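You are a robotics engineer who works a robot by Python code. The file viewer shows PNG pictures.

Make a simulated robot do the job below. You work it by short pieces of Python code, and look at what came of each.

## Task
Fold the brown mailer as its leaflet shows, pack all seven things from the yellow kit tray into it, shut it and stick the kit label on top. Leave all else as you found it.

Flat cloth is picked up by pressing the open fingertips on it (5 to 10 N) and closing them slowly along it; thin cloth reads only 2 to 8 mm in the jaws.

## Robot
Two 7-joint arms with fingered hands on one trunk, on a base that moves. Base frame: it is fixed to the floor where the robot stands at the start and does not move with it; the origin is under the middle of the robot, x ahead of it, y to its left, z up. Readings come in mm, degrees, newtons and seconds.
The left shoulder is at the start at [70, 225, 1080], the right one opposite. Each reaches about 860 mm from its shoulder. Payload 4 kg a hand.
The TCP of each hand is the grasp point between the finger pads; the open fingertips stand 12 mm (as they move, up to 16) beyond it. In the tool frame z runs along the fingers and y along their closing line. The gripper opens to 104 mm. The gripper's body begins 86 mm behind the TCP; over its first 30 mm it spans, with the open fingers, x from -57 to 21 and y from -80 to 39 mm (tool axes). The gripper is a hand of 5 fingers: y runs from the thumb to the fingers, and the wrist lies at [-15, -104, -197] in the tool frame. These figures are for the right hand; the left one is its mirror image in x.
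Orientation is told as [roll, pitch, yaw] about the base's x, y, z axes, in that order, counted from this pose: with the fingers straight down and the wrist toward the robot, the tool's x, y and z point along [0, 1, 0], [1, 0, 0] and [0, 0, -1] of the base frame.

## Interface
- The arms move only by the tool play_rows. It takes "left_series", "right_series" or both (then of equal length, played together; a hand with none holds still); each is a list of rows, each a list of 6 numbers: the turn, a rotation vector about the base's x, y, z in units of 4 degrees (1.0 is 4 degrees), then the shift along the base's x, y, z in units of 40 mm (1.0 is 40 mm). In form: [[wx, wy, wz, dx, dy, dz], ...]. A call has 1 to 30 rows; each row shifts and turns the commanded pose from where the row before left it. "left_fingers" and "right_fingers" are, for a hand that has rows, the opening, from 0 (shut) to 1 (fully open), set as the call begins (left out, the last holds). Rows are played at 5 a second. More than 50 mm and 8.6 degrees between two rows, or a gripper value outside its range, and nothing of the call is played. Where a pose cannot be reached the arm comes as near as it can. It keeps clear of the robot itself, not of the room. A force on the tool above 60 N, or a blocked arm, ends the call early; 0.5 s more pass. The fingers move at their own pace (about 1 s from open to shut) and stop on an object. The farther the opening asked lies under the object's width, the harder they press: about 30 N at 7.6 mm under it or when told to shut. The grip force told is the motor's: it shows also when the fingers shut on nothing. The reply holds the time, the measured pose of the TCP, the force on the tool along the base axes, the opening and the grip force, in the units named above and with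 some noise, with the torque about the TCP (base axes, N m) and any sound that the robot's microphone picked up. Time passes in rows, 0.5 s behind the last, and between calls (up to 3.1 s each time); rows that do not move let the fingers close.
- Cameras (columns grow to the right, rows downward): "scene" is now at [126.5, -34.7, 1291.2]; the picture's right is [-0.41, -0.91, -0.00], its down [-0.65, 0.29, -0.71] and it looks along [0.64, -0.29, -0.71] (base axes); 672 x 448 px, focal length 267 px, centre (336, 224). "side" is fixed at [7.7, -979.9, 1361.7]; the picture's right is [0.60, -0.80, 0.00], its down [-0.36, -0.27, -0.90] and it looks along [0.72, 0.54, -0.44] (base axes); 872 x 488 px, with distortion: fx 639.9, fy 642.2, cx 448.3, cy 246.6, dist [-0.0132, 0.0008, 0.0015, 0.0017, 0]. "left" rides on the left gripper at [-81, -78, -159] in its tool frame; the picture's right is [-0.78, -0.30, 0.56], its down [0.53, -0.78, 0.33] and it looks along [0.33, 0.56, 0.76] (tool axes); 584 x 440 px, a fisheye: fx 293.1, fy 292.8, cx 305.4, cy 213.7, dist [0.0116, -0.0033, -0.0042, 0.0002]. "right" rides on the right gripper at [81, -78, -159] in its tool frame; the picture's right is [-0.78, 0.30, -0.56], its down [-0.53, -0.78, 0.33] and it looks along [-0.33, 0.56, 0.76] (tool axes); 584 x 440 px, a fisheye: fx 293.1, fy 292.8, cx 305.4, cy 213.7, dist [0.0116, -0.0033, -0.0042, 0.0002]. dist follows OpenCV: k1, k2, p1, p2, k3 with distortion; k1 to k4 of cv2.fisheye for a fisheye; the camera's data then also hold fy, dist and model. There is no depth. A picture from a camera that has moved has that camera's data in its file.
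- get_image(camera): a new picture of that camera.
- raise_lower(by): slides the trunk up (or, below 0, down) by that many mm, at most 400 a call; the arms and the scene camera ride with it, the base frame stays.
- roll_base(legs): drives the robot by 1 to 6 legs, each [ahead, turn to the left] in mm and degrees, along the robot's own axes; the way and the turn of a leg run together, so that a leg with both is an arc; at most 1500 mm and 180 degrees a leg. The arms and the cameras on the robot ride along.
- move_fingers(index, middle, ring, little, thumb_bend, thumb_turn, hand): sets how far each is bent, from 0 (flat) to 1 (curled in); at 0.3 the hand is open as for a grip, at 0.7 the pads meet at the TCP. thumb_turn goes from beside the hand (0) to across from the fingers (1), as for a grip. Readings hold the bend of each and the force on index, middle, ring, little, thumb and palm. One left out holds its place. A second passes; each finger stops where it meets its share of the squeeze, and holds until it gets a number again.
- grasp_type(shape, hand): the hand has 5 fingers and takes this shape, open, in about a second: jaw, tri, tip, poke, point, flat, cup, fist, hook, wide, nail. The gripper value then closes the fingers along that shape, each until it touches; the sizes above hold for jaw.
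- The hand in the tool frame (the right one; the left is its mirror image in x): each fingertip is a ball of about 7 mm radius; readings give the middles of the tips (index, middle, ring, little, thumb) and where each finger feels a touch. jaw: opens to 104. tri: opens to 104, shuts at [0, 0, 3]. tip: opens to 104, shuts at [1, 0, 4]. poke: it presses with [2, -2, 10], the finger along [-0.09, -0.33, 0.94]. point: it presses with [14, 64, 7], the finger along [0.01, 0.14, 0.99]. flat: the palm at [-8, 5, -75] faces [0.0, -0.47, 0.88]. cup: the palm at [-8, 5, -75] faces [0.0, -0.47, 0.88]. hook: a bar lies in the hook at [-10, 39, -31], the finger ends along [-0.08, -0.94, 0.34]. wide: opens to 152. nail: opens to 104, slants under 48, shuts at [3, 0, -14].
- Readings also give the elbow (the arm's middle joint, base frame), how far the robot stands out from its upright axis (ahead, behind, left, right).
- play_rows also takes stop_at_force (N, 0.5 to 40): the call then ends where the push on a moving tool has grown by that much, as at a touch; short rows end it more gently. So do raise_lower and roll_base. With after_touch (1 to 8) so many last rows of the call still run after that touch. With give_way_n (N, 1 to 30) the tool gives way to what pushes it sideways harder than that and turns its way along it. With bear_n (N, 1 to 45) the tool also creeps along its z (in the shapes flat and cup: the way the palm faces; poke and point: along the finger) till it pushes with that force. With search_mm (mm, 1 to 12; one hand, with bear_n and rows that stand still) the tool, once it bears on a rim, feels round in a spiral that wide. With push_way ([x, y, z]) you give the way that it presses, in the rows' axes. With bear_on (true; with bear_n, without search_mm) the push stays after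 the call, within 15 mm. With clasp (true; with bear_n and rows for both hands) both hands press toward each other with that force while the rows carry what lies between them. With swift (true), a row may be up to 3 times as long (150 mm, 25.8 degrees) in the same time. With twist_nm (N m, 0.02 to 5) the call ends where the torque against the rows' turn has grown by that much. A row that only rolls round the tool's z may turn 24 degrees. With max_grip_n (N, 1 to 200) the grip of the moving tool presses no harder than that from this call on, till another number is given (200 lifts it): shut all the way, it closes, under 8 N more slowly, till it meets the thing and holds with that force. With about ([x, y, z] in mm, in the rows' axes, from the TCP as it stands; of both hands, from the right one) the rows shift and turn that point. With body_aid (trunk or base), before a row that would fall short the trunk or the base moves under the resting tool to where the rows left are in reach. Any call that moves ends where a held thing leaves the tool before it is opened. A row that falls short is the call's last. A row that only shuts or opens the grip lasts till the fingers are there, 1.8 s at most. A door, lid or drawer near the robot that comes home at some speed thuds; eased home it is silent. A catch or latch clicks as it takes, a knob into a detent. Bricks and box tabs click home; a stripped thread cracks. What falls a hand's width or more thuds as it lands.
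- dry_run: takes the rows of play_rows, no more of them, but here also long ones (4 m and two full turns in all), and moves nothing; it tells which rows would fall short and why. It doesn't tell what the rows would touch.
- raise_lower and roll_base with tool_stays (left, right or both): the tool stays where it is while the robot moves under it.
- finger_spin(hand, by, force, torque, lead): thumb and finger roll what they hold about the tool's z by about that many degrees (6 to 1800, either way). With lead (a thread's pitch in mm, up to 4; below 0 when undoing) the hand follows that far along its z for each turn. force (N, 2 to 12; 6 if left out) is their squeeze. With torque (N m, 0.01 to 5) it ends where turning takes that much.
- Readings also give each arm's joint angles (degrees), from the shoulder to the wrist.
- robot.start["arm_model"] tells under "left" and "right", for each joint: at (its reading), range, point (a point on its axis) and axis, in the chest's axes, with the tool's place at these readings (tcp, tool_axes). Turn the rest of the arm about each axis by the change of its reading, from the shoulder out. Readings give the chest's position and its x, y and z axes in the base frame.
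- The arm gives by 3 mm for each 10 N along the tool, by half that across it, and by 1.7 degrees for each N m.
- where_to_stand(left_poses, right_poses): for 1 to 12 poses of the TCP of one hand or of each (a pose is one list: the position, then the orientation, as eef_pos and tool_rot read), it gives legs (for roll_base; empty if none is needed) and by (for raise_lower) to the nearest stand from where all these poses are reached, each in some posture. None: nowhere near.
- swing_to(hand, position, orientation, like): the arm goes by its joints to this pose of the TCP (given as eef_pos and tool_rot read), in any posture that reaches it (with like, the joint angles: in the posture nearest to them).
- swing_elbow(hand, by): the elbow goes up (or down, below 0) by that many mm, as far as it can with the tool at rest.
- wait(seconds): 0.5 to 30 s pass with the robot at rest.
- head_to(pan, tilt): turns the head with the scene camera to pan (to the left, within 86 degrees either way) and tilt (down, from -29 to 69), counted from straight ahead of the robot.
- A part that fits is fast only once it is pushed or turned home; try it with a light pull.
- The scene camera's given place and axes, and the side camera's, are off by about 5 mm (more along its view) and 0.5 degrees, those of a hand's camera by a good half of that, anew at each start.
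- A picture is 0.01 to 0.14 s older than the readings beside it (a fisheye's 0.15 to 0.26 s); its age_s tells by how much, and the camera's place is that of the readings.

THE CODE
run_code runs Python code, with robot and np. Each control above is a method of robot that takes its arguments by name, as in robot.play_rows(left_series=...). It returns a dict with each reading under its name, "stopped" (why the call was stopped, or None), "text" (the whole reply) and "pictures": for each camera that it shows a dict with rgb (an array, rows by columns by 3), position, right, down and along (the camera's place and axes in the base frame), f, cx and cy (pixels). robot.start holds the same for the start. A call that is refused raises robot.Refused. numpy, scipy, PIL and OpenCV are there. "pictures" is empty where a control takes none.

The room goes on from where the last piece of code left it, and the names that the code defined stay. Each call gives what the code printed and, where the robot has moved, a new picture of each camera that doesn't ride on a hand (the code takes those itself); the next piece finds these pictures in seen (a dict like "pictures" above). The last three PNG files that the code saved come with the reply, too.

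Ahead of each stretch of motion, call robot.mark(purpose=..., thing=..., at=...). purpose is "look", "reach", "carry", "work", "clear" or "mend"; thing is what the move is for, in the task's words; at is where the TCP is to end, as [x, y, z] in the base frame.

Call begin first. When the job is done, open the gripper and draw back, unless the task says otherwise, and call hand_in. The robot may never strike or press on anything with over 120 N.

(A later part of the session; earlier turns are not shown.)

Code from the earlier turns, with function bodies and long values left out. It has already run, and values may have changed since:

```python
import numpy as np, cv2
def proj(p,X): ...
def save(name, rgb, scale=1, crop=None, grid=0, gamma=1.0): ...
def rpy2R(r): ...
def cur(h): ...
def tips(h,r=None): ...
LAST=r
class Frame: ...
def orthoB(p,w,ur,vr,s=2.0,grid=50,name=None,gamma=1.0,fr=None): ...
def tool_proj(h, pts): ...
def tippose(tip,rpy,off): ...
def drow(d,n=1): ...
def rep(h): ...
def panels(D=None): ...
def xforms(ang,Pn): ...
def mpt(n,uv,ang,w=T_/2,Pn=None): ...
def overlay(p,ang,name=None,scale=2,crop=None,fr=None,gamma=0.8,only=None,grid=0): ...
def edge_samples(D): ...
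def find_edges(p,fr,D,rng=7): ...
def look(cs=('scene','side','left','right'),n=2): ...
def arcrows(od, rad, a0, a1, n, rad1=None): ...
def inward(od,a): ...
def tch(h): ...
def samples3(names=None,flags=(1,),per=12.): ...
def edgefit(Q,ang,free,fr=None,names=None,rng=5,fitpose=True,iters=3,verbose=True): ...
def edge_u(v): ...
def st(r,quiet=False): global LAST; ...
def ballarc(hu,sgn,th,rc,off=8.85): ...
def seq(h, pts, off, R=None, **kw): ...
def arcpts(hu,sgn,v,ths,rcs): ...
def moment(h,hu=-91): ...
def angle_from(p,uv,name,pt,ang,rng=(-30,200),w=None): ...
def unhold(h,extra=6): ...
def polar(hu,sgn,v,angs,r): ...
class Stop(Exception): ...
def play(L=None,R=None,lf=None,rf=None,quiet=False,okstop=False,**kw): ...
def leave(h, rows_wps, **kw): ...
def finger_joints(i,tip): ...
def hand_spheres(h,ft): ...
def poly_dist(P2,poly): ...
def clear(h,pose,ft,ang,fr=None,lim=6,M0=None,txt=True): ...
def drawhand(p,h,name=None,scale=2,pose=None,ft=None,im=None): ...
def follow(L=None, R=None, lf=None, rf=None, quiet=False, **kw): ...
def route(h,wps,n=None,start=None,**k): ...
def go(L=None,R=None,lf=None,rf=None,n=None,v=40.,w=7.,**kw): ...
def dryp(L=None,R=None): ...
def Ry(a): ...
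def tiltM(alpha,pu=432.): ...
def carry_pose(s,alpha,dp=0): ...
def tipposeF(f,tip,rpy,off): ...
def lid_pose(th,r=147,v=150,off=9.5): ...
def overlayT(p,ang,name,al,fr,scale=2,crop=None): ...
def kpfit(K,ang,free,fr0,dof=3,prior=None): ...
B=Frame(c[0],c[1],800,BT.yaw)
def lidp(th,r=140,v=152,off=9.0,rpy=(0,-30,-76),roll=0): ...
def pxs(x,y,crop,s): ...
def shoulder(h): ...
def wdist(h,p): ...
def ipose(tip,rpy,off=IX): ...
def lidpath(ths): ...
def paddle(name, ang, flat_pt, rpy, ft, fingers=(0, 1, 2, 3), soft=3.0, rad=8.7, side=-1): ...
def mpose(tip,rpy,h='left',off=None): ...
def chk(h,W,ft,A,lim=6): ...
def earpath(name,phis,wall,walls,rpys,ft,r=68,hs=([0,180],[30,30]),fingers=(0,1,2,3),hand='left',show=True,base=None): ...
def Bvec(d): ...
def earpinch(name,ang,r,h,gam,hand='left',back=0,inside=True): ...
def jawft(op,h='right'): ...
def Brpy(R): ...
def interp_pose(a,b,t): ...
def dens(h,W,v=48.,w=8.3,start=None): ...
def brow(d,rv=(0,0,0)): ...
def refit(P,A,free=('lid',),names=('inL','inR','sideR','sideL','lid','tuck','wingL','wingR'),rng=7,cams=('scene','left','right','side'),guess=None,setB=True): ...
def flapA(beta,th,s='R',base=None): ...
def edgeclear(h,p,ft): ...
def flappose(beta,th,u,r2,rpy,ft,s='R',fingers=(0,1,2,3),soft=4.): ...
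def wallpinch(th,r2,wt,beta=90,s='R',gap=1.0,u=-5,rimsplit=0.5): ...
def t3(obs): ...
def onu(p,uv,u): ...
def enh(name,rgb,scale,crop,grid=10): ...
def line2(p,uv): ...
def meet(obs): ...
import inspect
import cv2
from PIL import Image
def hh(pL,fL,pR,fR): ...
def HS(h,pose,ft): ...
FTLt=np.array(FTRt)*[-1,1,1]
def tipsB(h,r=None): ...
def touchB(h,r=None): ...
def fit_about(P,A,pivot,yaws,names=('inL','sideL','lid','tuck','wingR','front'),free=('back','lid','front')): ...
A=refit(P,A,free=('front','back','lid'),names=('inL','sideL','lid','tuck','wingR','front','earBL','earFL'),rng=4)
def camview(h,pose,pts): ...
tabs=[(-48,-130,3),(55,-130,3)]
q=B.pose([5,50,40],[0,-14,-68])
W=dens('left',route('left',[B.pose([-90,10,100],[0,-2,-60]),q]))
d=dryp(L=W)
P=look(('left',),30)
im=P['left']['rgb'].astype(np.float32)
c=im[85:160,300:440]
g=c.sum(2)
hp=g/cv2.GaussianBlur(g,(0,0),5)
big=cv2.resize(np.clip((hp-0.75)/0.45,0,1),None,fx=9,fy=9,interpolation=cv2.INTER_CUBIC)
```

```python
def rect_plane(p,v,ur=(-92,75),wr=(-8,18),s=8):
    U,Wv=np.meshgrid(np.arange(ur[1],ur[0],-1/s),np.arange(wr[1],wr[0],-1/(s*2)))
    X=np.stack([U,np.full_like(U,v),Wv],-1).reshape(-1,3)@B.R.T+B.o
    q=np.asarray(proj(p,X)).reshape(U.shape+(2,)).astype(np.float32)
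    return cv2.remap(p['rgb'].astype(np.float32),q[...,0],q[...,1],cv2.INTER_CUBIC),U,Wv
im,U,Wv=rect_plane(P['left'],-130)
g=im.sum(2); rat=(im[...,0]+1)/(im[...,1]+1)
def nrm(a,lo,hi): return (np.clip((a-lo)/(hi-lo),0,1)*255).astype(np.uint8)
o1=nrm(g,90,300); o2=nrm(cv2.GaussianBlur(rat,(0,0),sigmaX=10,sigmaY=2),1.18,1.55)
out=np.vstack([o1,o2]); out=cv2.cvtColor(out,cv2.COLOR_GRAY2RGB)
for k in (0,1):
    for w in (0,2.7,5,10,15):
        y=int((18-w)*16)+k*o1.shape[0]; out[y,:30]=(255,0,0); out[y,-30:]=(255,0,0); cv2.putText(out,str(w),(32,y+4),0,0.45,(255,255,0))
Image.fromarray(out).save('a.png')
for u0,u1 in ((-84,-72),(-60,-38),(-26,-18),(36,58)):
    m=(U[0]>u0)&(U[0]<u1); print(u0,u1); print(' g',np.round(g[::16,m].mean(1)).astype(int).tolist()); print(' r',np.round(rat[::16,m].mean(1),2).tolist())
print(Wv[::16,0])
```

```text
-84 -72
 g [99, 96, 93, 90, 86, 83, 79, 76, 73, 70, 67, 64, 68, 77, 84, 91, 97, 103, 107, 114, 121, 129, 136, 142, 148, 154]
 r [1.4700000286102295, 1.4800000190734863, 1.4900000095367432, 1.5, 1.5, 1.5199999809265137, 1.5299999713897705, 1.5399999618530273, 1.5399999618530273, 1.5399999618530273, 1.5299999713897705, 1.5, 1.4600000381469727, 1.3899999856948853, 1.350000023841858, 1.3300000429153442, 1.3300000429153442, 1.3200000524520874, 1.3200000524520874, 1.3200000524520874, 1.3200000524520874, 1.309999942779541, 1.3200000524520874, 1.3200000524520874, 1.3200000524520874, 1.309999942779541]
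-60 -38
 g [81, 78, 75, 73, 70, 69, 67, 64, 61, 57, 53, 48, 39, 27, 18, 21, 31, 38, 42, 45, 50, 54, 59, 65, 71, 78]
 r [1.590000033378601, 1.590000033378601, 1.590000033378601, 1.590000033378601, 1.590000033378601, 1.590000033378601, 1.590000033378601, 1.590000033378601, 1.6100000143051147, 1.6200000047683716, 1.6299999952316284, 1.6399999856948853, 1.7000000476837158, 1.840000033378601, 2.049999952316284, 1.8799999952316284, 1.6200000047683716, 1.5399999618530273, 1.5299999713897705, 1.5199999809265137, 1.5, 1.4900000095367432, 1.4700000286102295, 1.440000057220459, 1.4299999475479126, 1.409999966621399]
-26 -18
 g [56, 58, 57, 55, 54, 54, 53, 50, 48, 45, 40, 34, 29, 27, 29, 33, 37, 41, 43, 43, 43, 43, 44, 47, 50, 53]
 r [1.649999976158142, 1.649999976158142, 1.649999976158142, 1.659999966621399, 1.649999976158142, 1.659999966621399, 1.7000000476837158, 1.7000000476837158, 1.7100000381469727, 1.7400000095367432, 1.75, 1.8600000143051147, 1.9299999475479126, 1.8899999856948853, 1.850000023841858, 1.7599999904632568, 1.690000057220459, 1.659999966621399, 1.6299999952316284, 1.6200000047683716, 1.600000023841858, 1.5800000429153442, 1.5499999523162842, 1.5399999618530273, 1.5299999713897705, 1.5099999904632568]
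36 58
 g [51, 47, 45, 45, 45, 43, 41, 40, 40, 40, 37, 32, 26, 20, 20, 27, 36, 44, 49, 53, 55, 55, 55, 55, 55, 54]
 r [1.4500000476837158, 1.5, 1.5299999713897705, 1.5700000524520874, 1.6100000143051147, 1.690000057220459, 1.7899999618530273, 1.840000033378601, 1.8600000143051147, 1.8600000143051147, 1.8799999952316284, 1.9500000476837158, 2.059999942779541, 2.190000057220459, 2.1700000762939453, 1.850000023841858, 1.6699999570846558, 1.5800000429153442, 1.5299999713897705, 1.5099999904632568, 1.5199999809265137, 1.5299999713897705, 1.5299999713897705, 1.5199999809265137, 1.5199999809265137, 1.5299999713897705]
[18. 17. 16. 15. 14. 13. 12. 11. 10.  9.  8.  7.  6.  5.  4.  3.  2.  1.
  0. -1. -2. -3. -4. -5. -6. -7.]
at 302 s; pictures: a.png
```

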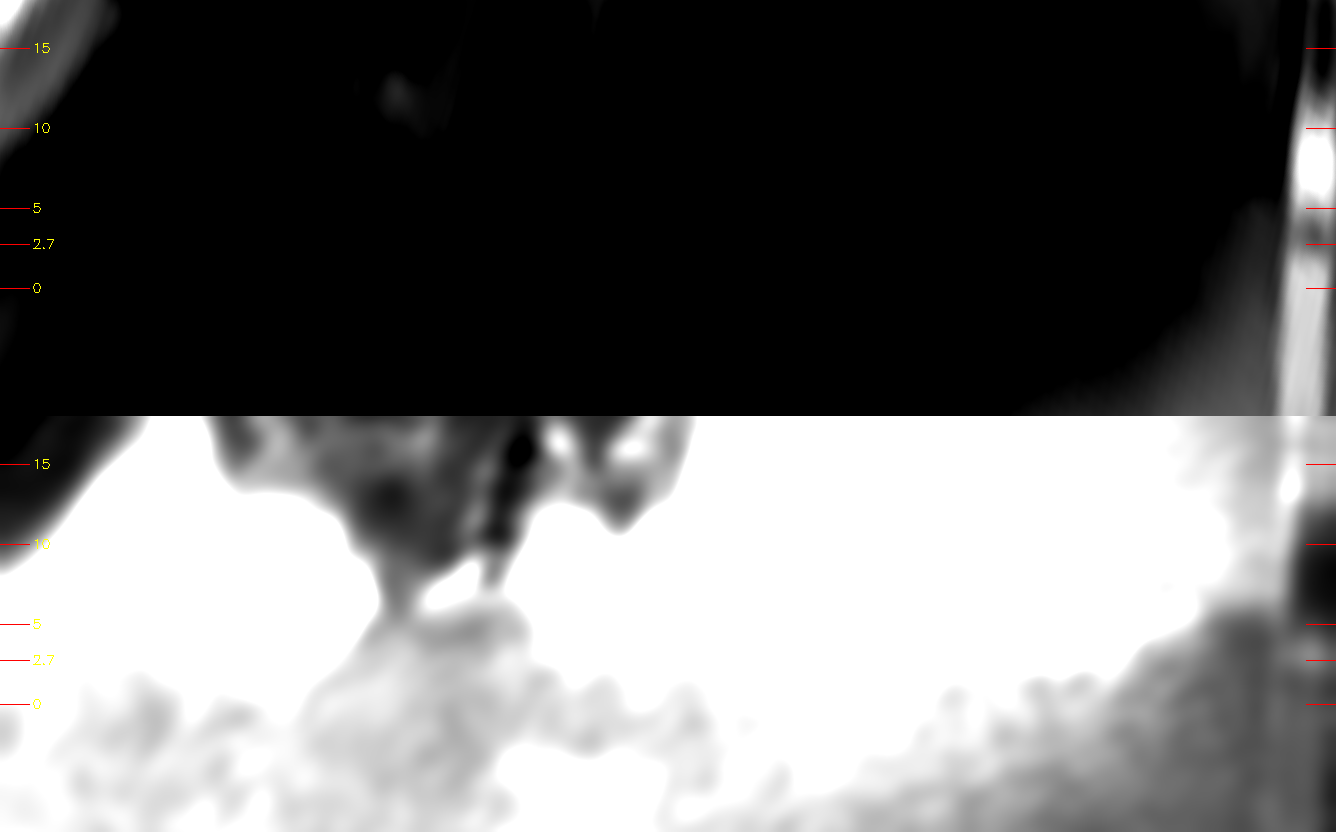

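```python
def rect_w(p,w,ur,vr,s=10):
    U,V=np.meshgrid(np.arange(ur[0],ur[1],1/s),np.arange(vr[0],vr[1],1/s))
    X=np.stack([U,V,np.full_like(U,w)],-1).reshape(-1,3)@B.R.T+B.o
    q=np.asarray(proj(p,X)).reshape(U.shape+(2,)).astype(np.float32)
    return cv2.remap(p['rgb'].astype(np.float32),q[...,0],q[...,1],cv2.INTER_CUBIC),U,V
def showrect(name,im,U,V,step=5,lo=None,hi=None):
    lo=np.percentile(im,1) if lo is None else lo; hi=np.percentile(im,99.5) if hi is None else hi
    o=np.ascontiguousarray((np.clip((im-lo)/(hi-lo),0,1)*255).astype(np.uint8))
    for v in np.arange(np.ceil(V.min()/step)*step,V.max(),step):
        y=int(np.argmin(abs(V[:,0]-v))); o[y,:12]=(255,255,0); cv2.putText(o,str(int(v)),(14,y+4),0,0.4,(255,255,0))
    for u in np.arange(np.ceil(U.min()/10)*10,U.max(),10):
        x=int(np.argmin(abs(U[0]-u))); o[:10,x]=(255,255,0); cv2.putText(o,str(int(u)),(x-10,22),0,0.4,(255,255,0))
    Image.fromarray(o).save(name)
im,U,V=rect_w(P['left'],2.5,(-100,20),(118,160),10); showrect('a.png',im,U,V)
m=(U[0]>-60)&(U[0]<-38); print(np.round(im[::5,m].sum(2).mean(1)).astype(int).tolist())
m=(U[0]>-20)&(U[0]<10); print(np.round(im[::5,m].sum(2).mean(1),1).tolist()); print(V[::5,0][:3])
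im,U,V=rect_w(P['left'],84,(-115,-55),(120,155),18); showrect('b.png',im,U,V)
print(B.l(P['left']['position']))
```

```text
[312, 312, 312, 312, 312, 313, 314, 314, 315, 315, 315, 314, 314, 314, 315, 316, 317, 317, 317, 320, 325, 300, 225, 153, 139, 145, 152, 158, 162, 164, 171, 213, 273, 297, 292, 286, 283, 281, 278, 276, 277, 279, 282, 285, 289, 293, 296, 300, 304, 307, 308, 306, 305, 304, 302, 299, 296, 295, 293, 292, 292, 291, 291, 290, 288, 285, 282, 279, 276, 273, 269, 265, 261, 258, 262, 220, 138, 64, 6, -4, 0, 0, 0, 0]
[197.60000610351562, 197.8000030517578, 197.89999389648438, 197.60000610351562, 197.3000030517578, 196.3000030517578, 195.0, 193.60000610351562, 192.1999969482422, 190.5, 189.3000030517578, 188.39999389648438, 187.39999389648438, 186.5, 185.39999389648438, 184.5, 183.6999969482422, 183.1999969482422, 182.89999389648438, 182.5, 182.1999969482422, 181.60000610351562, 180.8000030517578, 180.3000030517578, 179.60000610351562, 178.6999969482422, 177.3000030517578, 175.5, 173.6999969482422, 171.5, 169.1999969482422, 166.60000610351562, 163.89999389648438, 161.39999389648438, 159.39999389648438, 157.39999389648438, 154.89999389648438, 152.5, 150.5, 149.3000030517578, 149.10000610351562, 149.8000030517578, 151.0, 152.8000030517578, 154.39999389648438, 156.10000610351562, 157.89999389648438, 159.39999389648438, 160.60000610351562, 161.10000610351562, 161.10000610351562, 160.60000610351562, 160.1999969482422, 160.10000610351562, 160.0, 160.0, 160.3000030517578, 161.39999389648438, 162.8000030517578, 164.3000030517578, 165.89999389648438, 167.8000030517578, 169.89999389648438, 172.3000030517578, 175.0, 178.10000610351562, 182.3000030517578, 187.8000030517578, 193.6999969482422, 200.5, 207.6999969482422, 215.8000030517578, 223.89999389648438, 230.5, 235.8000030517578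, 240.1999969482422, 245.10000610351562, 250.6999969482422, 256.29998779296875, 262.1000061035156, 268.1000061035156, 273.1000061035156, 279.8999938964844, 272.6000061035156]
[118.  118.5 119. ]
[-109.40707556  127.08988341  179.64830127]
at 302 s; pictures: a.png, b.png
```

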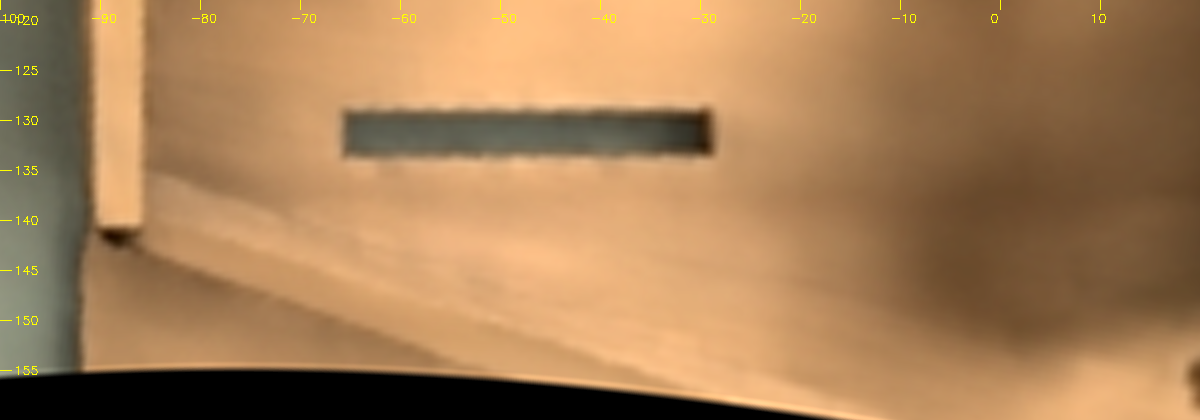

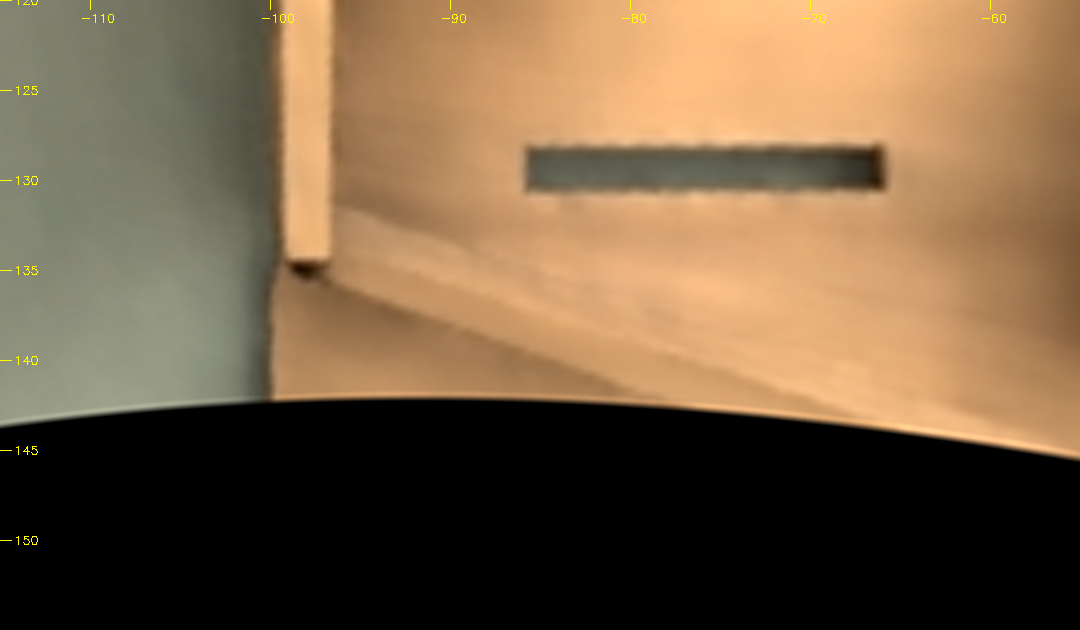

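```python
FPK=np.array([[-2,0.3,3.4],[11,-5,-40],[27,-5,-42],[42,-3,-45],[-5,-18,-28.]])
def pk(tip,rpy): return mpose(tip,rpy,off=FPK[0])
fRn=np.array(LAST['right_fingertips'])
for u in (-70,-80):
  for rp in [(0,-10,-20),(0,-10,-35),(-15,-10,-45),(-20,-10,-60),(15,-10,-45),(0,0,-30),(0,-19,-10)]:
    q=pk((u,-131,92),rp); fd=B.R.T@q[1]@np.array([0.09,-0.33,0.94])
    W=dens('left',[B.pose([-40,0,125],[0,-5,-55]),(q[0]+[0,0,30],q[1]),q])
    print(u,rp,fd.round(2),hh(q,FPK,cur('right'),fRn),wdist('left',q),dryp(L=W)[:110])
```

```text
-70 (0, -10, -20) [-0.12  0.14 -0.98] (8.2, np.str_('ring'), np.str_('palm')) 329.0 left hand would fall short: row 8 (row 8: the arm would meet the other arm; short by 5.0 mm and 1.0 degrees; a
-70 (0, -10, -35) [-0.08  0.17 -0.98] (2.4, np.str_('ring'), np.str_('palm')) 322.0 left hand would fall short: row 6 (row 6: the arm would meet the other arm; short by 17.0 mm and 3.0 degrees; 
-70 (-15, -10, -45) [-0.23  0.   -0.97] (-7.8, np.str_('little'), np.str_('palm')) 338.0 left hand would fall short: row 6 (row 6: the arm would meet the other arm; short by 15.0 mm and 2.0 degrees; 
-70 (-20, -10, -60) [-0.29  0.03 -0.96] (-21.3, np.str_('little'), np.str_('palm')) 379.0 left hand would fall short: row 6 (row 6: the arm would meet the other arm; short by 21.0 mm and 3.0 degrees; 
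-70 (15, -10, -45) [ 0.11  0.35 -0.93] (8.5, np.str_('little'), np.str_('palm')) 325.0 left hand would fall short: row 6 (row 6: the arm would meet the other arm; short by 29.0 mm and 4.0 degrees; 
-70 (0, 0, -30) [-0.24  0.24 -0.94] (-2.5, np.str_('ring'), np.str_('palm')) 347.0 left hand would fall short: row 7 (row 7: the arm would meet the other arm; short by 7.0 mm and 1.0 degrees; a
-70 (0, -19, -10) [ 0.01  0.09 -1.  ] (17.5, np.str_('middle'), np.str_('palm')) 333.0 left hand would fall short: row 9 (row 9: the arm would meet the robot's body; short by 13.0 mm and 4.0 degree
-80 (0, -10, -20) [-0.12  0.14 -0.98] (17.7, np.str_('ring'), np.str_('palm')) 323.0 every row is in reach
-80 (0, -10, -35) [-0.08  0.17 -0.98] (12.2, np.str_('ring'), np.str_('palm')) 315.0 left hand would fall short: row 6 (row 6: the arm would meet the other arm; short by 10.0 mm and 2.0 degrees; 
-80 (-15, -10, -45) [-0.23  0.   -0.97] (-1.4, np.str_('little'), np.str_('palm')) 331.0 left hand would fall short: row 6 (row 6: the arm would meet the other arm; short by 6.0 mm and 1.0 degrees; a
-80 (-20, -10, -60) [-0.29  0.03 -0.96] (-13.4, np.str_('little'), np.str_('palm')) 371.0 every row is in reach
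-80 (15, -10, -45) [ 0.11  0.35 -0.93] (10.6, np.str_('palm'), np.str_('camera')) 319.0 left hand would fall short: row 6 (row 6: the arm would meet the other arm; short by 19.0 mm and 3.0 degrees; 
-80 (0, 0, -30) [-0.24  0.24 -0.94] (7.4, np.str_('ring'), np.str_('palm')) 340.0 every row is in reach
-80 (0, -19, -10) [ 0.01  0.09 -1.  ] (24.6, np.str_('palm'), np.str_('camera')) 328.0 left hand would fall short: row 9, 10 (row 9: the arm would meet the robot's body; short by 20.0 mm and 7.0 de
at 302 s; pictures: scene, side
```

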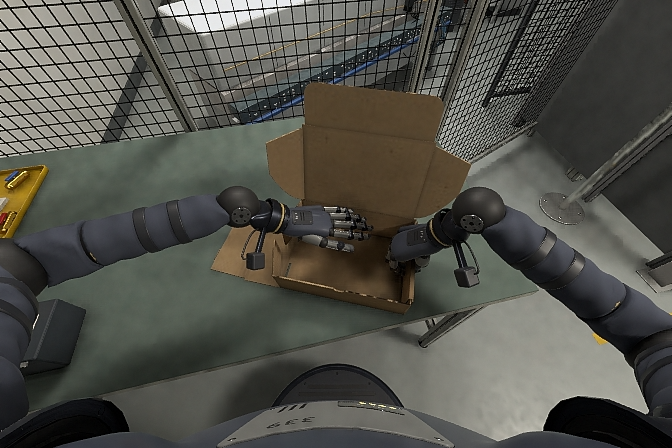

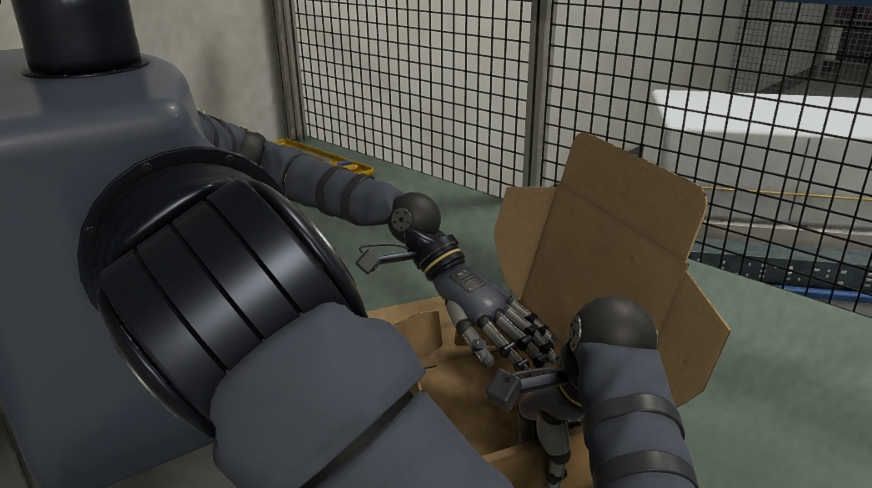

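```python
q=pk((-78,-131,99),(-5,-10,-20))
robot.mark(purpose='reach',thing='inner edge of the top of the right wall of the mailer',at=[float(x) for x in q[0]])
r=st(robot.grasp_type(shape='poke',hand='left')); print(r['left_fingertips'])
FPK=np.array(r['left_fingertips'])
W=dens('left',route('left',[B.pose([-25,20,105],[0,-8,-52]),B.pose([-75,-80,122],[-4,-9,-28]),q]))
for p in W: print(B.l(p[0]).round(0),hh(p,FPK,cur('right'),fRn),clear('left',p,FPK,A,lim=8))
print(dryp(L=W+[(q[0]-[0,0,25],q[1])]))
```

```text
t 303.1
   L [4.7, 50.7, 40.0] [-0.1, -13.9, -67.9] F [-0.0, 0.8, -0.2] open 0.0 ff [0.0, 0.0, 0.1, 0.1, 0.0, 0.0]
   R [0.2, -141.7, 28.4] [-1.4, 14.1, 91.4] F [-1.3, -0.4, 16.2] open 10.4 ff [13.0, 7.6, 4.1, 0.1, 25.8, 0.1]
[[-1.8, 6.1, 4.9], [9.0, -3.5, -45.3], [25.2, -6.9, -51.9], [39.5, -9.0, -55.9], [-9.3, 1.4, -38.7]]
[-1. 45. 52.] (100.6, np.str_('index'), np.str_('middle')) 
[-12.  34.  76.] (89.0, np.str_('index'), np.str_('palm')) 
[-23.  22. 100.] (83.5, np.str_('index'), np.str_('palm')) 
[-35.  -1. 108.] (67.6, np.str_('index'), np.str_('palm')) 
[-48. -27. 113.] (49.3, np.str_('index'), np.str_('palm')) 
[-62. -53. 117.] (38.9, np.str_('index'), np.str_('palm')) 
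[-75. -79. 122.] (37.6, np.str_('index'), np.str_('palm')) 
[ -77. -112.  109.] (20.9, np.str_('middle'), np.str_('palm')) 
[ -78. -129.  102.] (18.3, np.str_('middle'), np.str_('palm')) index-rimR:5.3, index-inR:5.5, index-sideR:6.4, index-earFR:6.6
every row is in reach
at 303 s; pictures: scene, side
```

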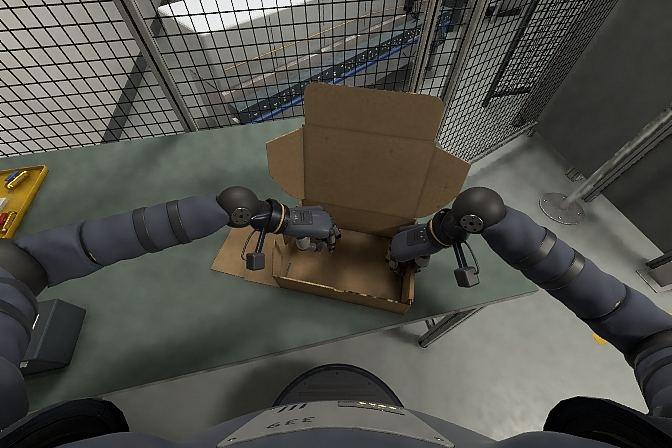

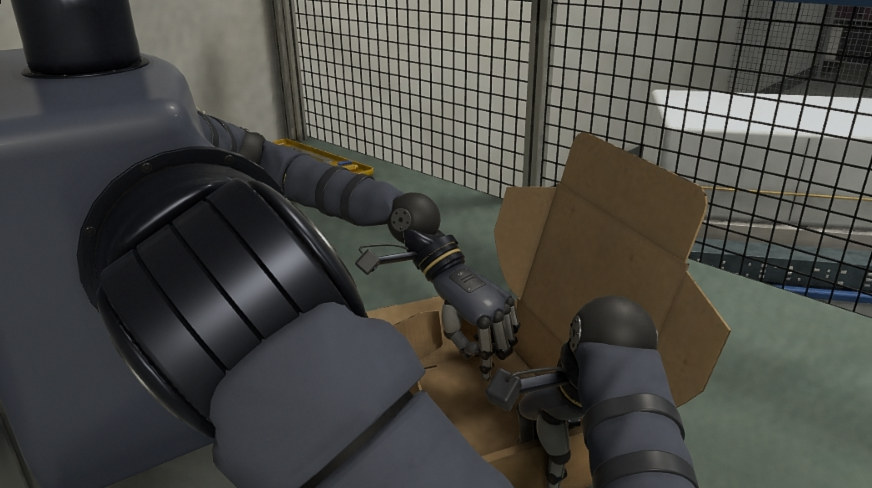

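```python
W[-1]=(q[0]+[0,0,2],q[1])
r=follow(L=W); print(r['left_fingertips']); print(tipsB('left')[:1])
P=look(('left','right'),6)
overlay(P['right'],A,'b.png',7,(150,70,340,240),only=['sideR','rimR','front'],grid=10)
overlay(P['left'],A,'a.png',6,(270,130,440,290),only=['sideR','rimR','front'],gamma=0.7)
print(B.l(P['left']['position']))
```

```text
t 305.4
   L [-80.4, -132.3, 105.3] [-5.0, -10.0, -20.0] F [-0.8, 0.3, 0.2] open 0.0 ff [0.0, 0.1, 0.0, 0.2, 0.0, 0.1]
   R [0.3, -141.6, 28.2] [-1.4, 14.1, 91.4] F [-1.6, -1.0, 16.1] open 10.4 ff [13.0, 7.9, 4.0, 0.0, 26.0, 0.0]
[[-2.7, 1.0, 2.8], [8.8, -3.6, -47.6], [25.7, -6.8, -54.8], [37.5, -8.2, -60.9], [-6.2, -2.9, -42.0]]
[[-80.1, -135.6, 103.0]]
[-203.22397535 -153.62691832  254.66933391]
at 305 s; pictures: scene, side, b.png, a.png
```

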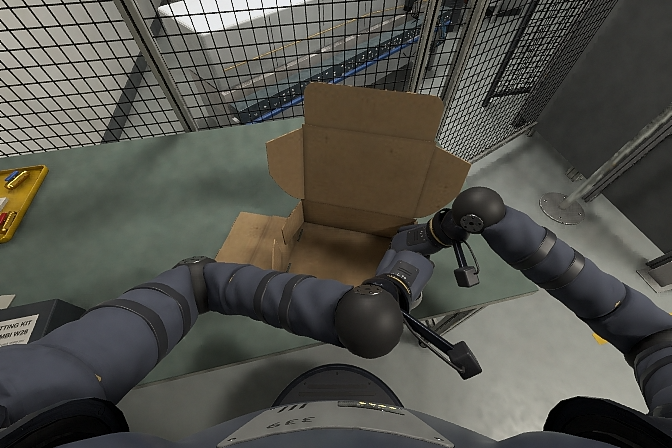

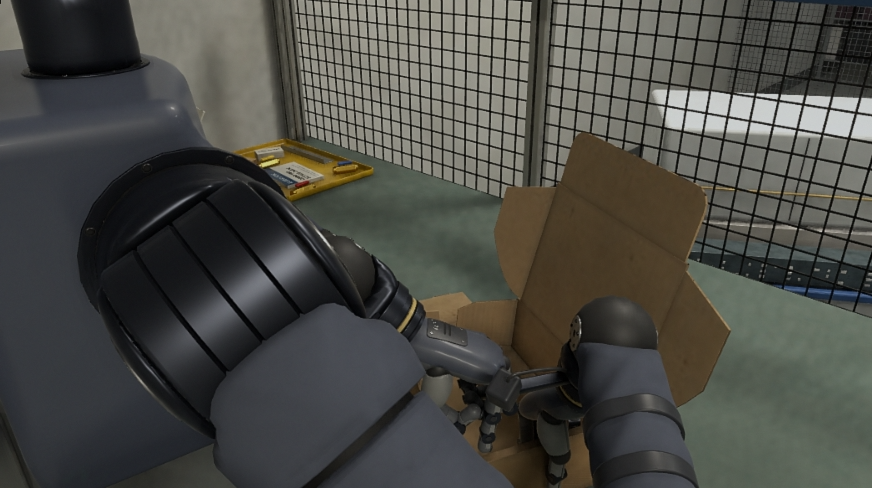

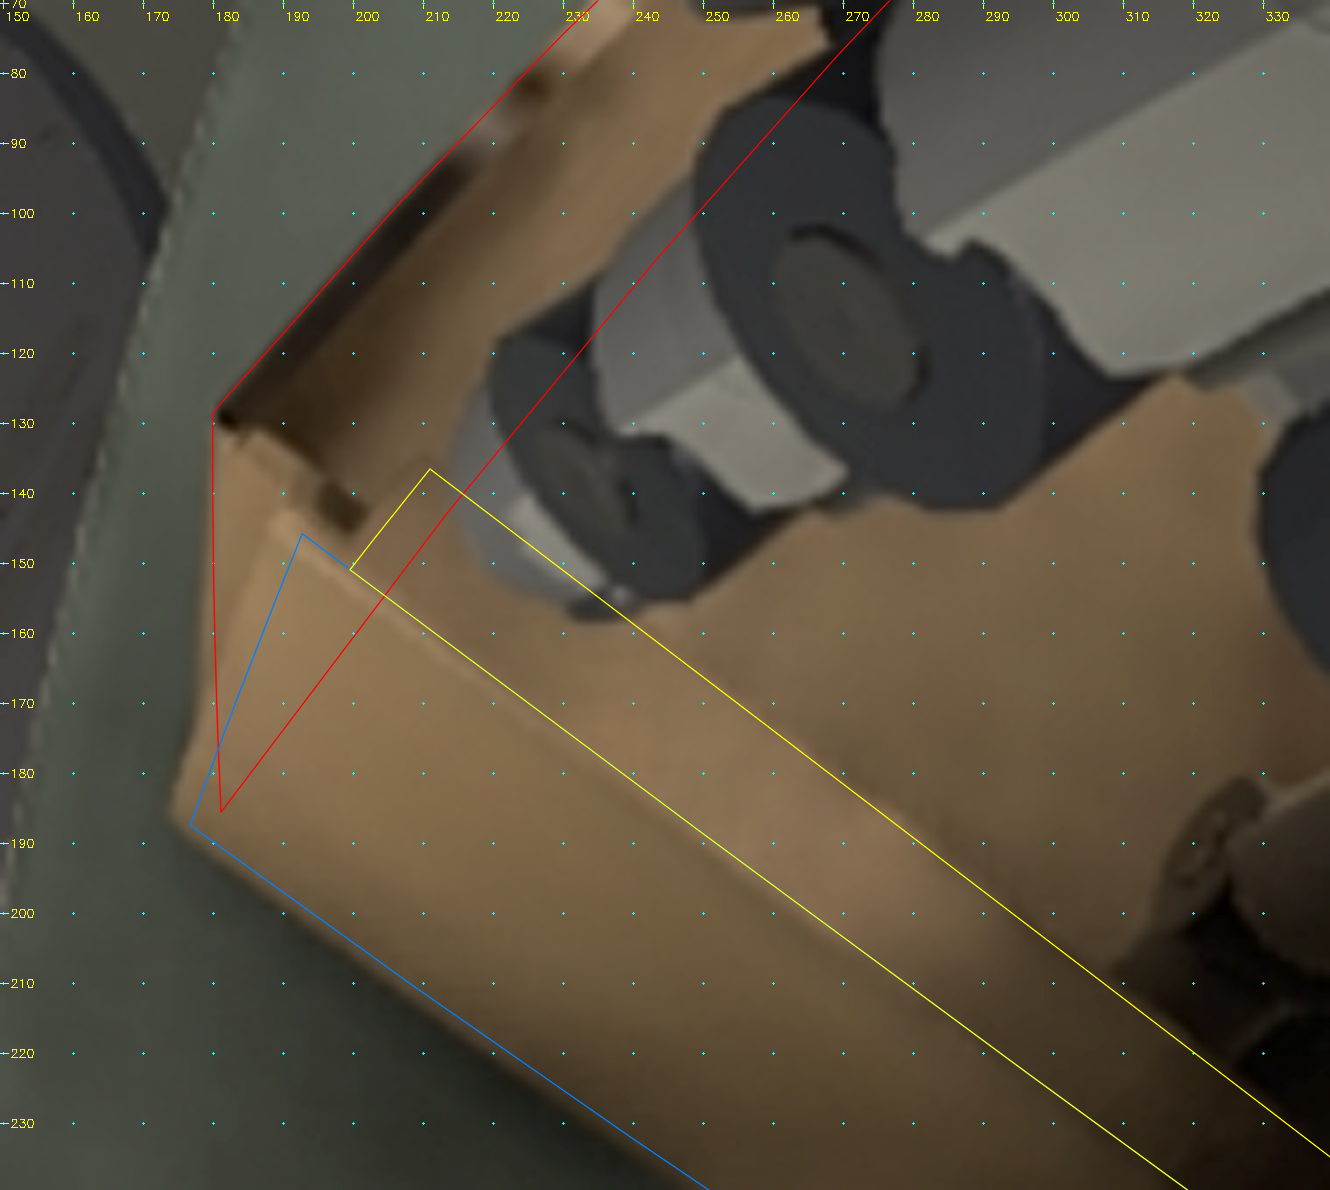

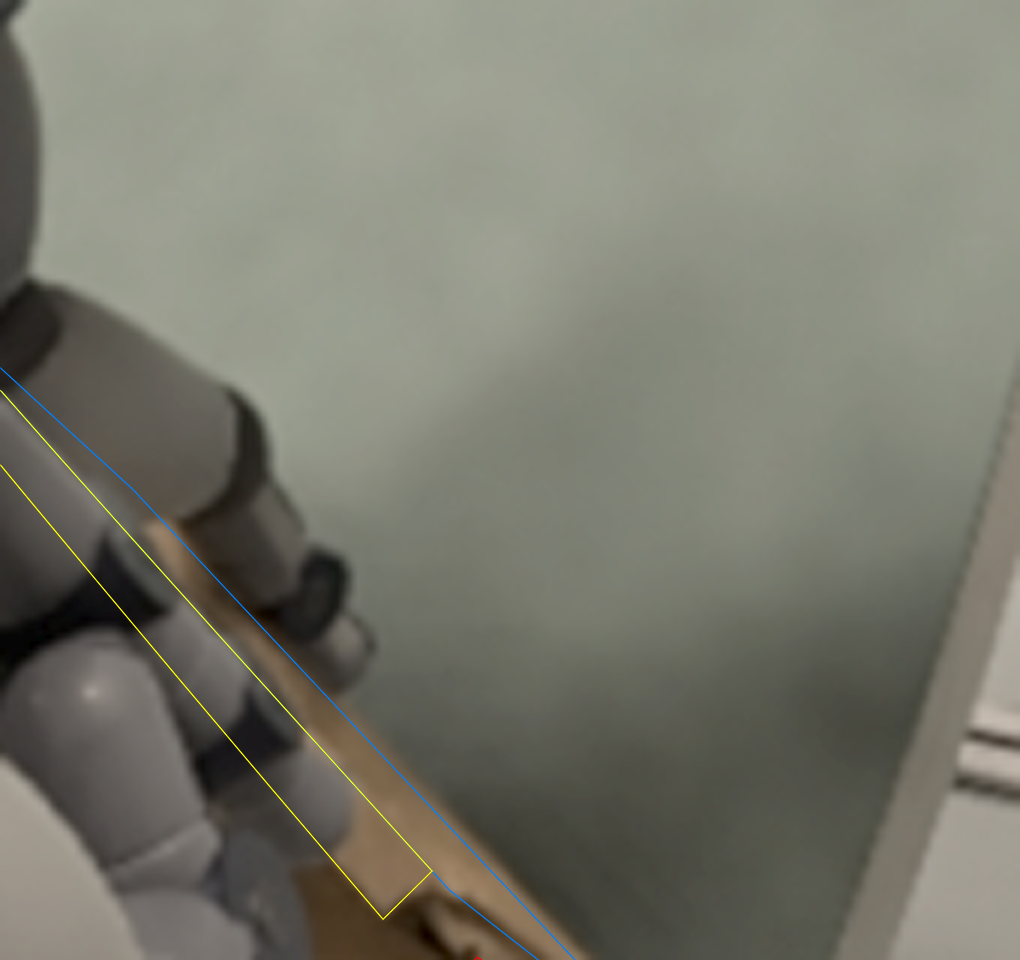

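```python
robot.mark(purpose='work',thing='right inner wall of the mailer: press its top down till the tabs click',at=[float(x) for x in B.w([-77,-128,93])])
r=st(robot.play_rows(left_series=[brow((3,4.0,-4))]+[brow((0,0,-1.5))]*7,stop_at_force=3.0)); print(tipsB('left')[:1],touchB('left')[:1],r['left_fingertips'][0])
P=look(('left',),4); overlay(P['left'],A,'a.png',8,(280,200,400,320),only=['sideR','rimR'],gamma=0.7)
```

```text
t 307.0
   L [-75.2, -127.0, 98.7] [-5.0, -9.9, -20.1] F [-0.3, 0.4, 0.2] open 0.0 ff [0.2, 0.0, 0.1, 0.0, 0.0, 0.1]
   R [-1.1, -140.4, 29.2] [-1.3, 13.9, 91.8] F [-0.8, -1.8, 5.8] open 10.3 ff [12.2, 7.1, 3.4, 0.0, 24.0, 0.0]
   >> stopped in row 5 (left hand): the force on the tool changed by as much as was asked; the commanded pose now lies on the row's line, as far along as the tool got
[[-74.4, -129.6, 96.2]] [] [-1.9, 1.2, 2.9]
at 307 s; pictures: scene, side, a.png
```

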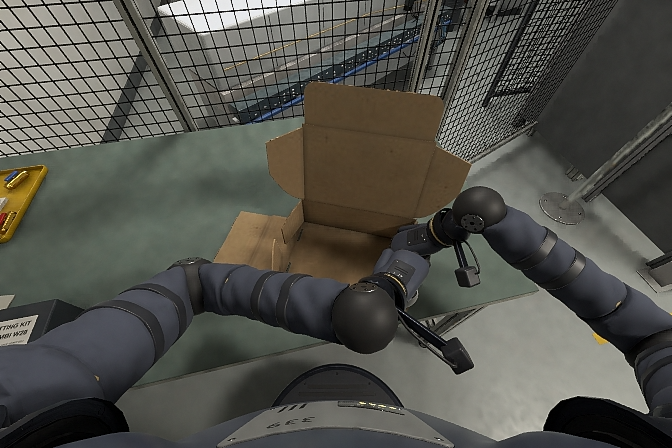

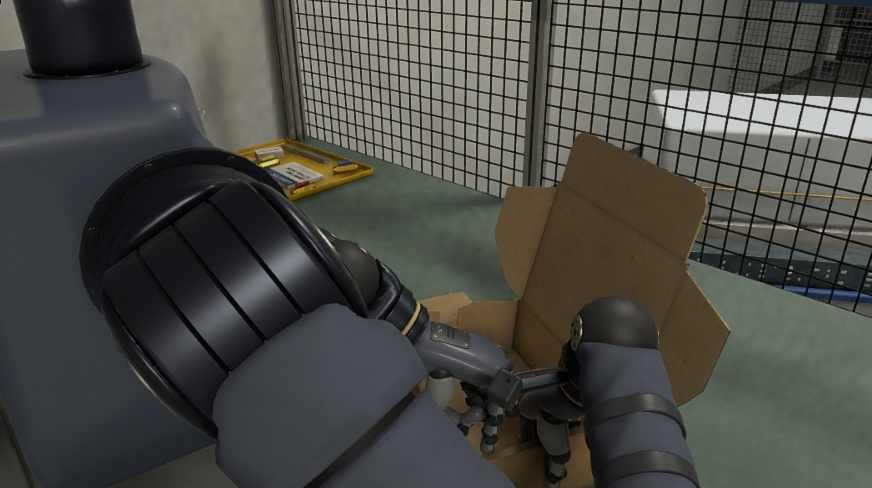

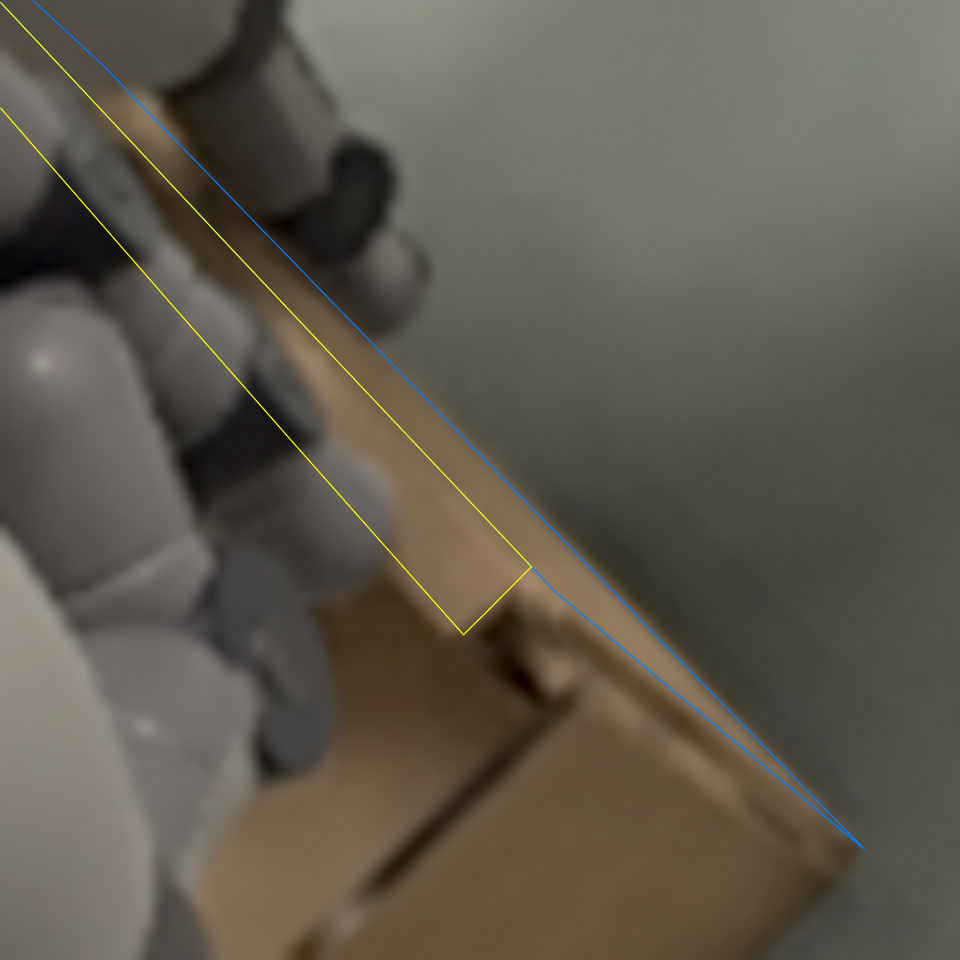

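```python
r=st(robot.play_rows(left_series=[brow((0,-1.5,-1))]+[brow((0,-0.1,-2.2))]*4)); print(tipsB('left')[:1],touchB('left')[:1],r['left_fingertips'][0])
t0=touchB('left')
if t0 and t0[0] and t0[0][2]>84 and r['left_contact_force'][2]>5:
    r=st(robot.play_rows(left_series=[brow((0,-0.1,-2.0))]*4+[[0]*6],right_series=[[0]*6]*5,right_fingers=0.0,max_grip_n=8)); print(tipsB('left')[:1],touchB('left')[:1],r['left_fingertips'][0]); print(touchB('right'))
P=look(('left',),4); overlay(P['left'],A,'a.png',8,(280,200,400,320),only=['sideR','rimR'],gamma=0.7)
```

```text
t 308.4
   L [-72.4, -128.3, 95.7] [-5.4, -10.7, -20.0] F [1.2, 2.8, 19.1] open 0.0 ff [19.0, 0.1, 0.1, 0.0, 0.0, 0.0]
   R [-1.2, -140.5, 29.1] [-1.4, 13.9, 91.6] F [1.1, -1.6, 4.5] open 10.3 ff [12.0, 7.1, 3.3, 0.0, 24.5, 0.1]
[[-75.1, -130.2, 93.5]] [[-70.7, -132.3, 87.5]] [-2.5, -2.2, 2.1]
t 309.9
   L [-74.1, -128.4, 96.0] [-5.7, -11.5, -20.1] F [0.4, 3.5, 32.9] open 0.0 ff [33.3, 0.1, 0.0, 0.0, 0.0, 0.0]
   R [-1.4, -141.0, 29.3] [-1.6, 14.1, 91.6] F [1.1, -1.0, 2.5] open 10.5 ff [2.1, 1.6, 1.7, 0.0, 6.6, 0.0]
   >> heard: click, click
[[-74.6, -131.2, 92.8]] [[-71.7, -132.9, 87.1]] [-2.5, -0.1, 3.5]
[[-8.7, -131.0, 21.8], [9.3, -131.3, 23.6], [25.0, -131.6, 27.0], None, [-2.0, -140.7, 28.1]]
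at 310 s; pictures: scene, side, a.png
```

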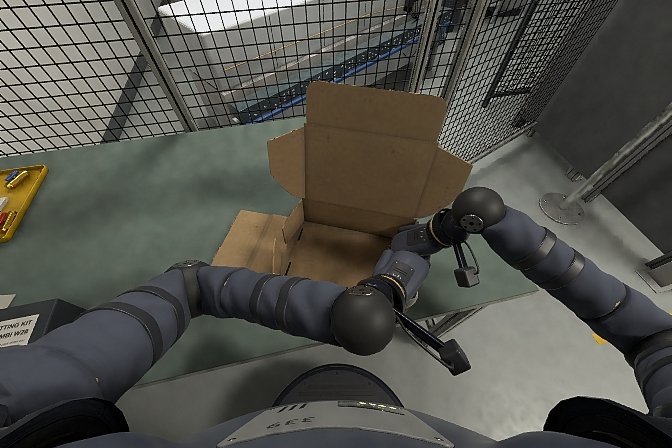

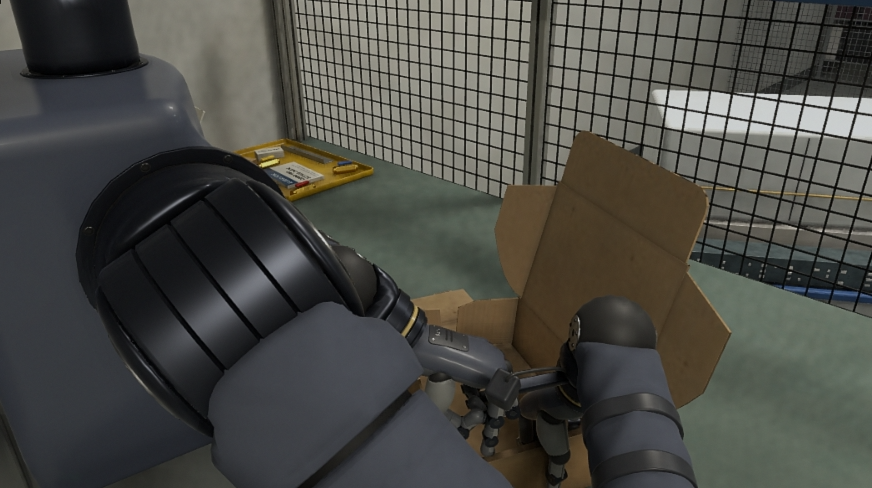

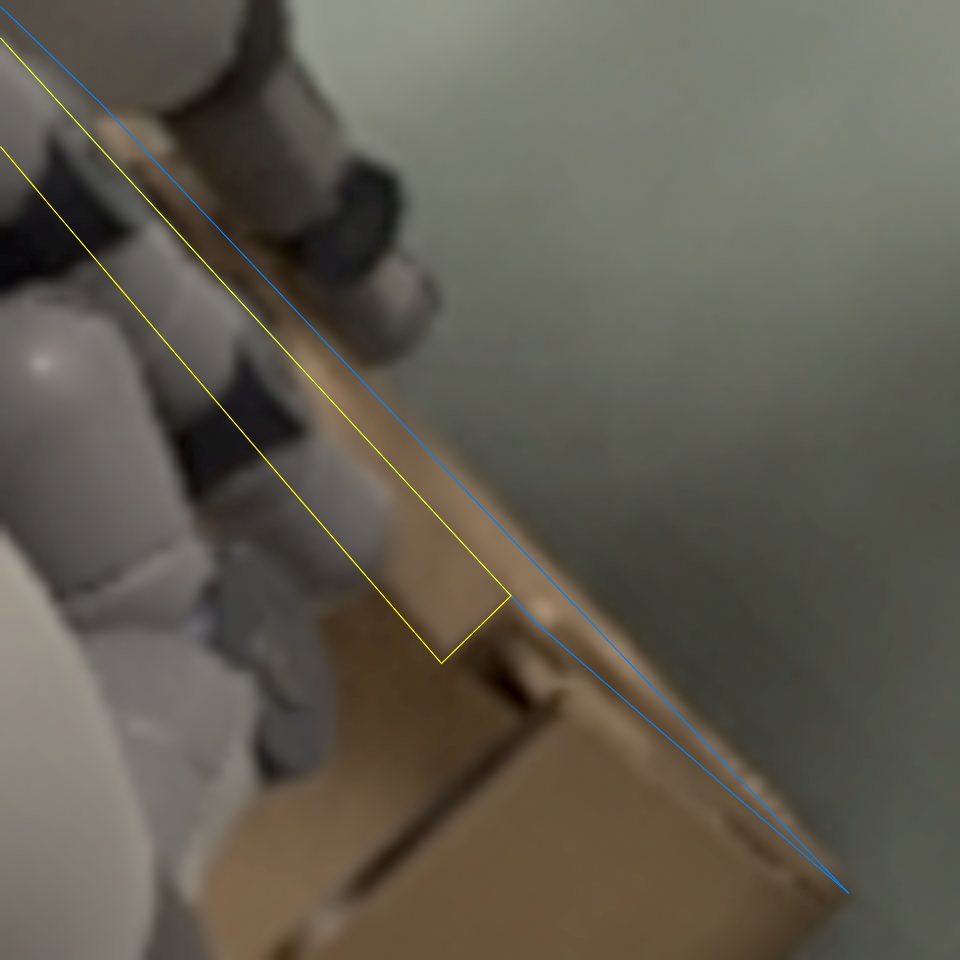

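```python
robot.mark(purpose='clear',thing='right side wall of the mailer',at=[float(x) for x in B.w([-70,-90,135])])
r=st(robot.play_rows(left_series=[brow((0,0.5,12)),brow((0,0.5,14)),brow((0,6,16)),brow((0,25,8))]))
r=st(robot.play_rows(right_series=[brow((0,2,1))]*2,right_fingers=0.33,max_grip_n=26))
P=look(n=4)
A.update(back=85,lid=-9,front=84)
A=refit(P,A,free=('front','back','lid','wingL'),names=('inL','sideL','lid','tuck','wingR','wingL','front','earBL','earFL'),rng=5)
overlay(P['scene'],A,'a.png',4,(190,60,500,320))
overlay(P['right'],A,'b.png',2,None,only=['sideR','rimR','front'])
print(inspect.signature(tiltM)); print(tiltM(10,92.6).round(3))
```

```text
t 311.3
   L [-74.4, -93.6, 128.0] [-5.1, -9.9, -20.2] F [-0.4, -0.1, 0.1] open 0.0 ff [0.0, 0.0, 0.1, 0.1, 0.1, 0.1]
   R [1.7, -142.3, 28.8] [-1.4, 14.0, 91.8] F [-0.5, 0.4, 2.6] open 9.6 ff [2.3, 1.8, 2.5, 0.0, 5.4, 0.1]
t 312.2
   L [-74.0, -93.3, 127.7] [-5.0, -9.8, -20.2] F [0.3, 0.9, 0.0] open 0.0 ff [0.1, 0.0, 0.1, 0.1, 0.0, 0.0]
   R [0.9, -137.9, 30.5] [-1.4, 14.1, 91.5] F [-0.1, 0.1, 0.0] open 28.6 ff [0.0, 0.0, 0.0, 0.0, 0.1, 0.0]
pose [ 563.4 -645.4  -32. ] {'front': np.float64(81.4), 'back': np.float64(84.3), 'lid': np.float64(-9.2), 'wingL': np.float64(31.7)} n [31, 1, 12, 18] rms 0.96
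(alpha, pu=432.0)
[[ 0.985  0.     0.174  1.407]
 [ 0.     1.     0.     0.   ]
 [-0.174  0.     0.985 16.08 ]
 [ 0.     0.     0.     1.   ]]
at 312 s; pictures: scene, side, a.png, b.png
```

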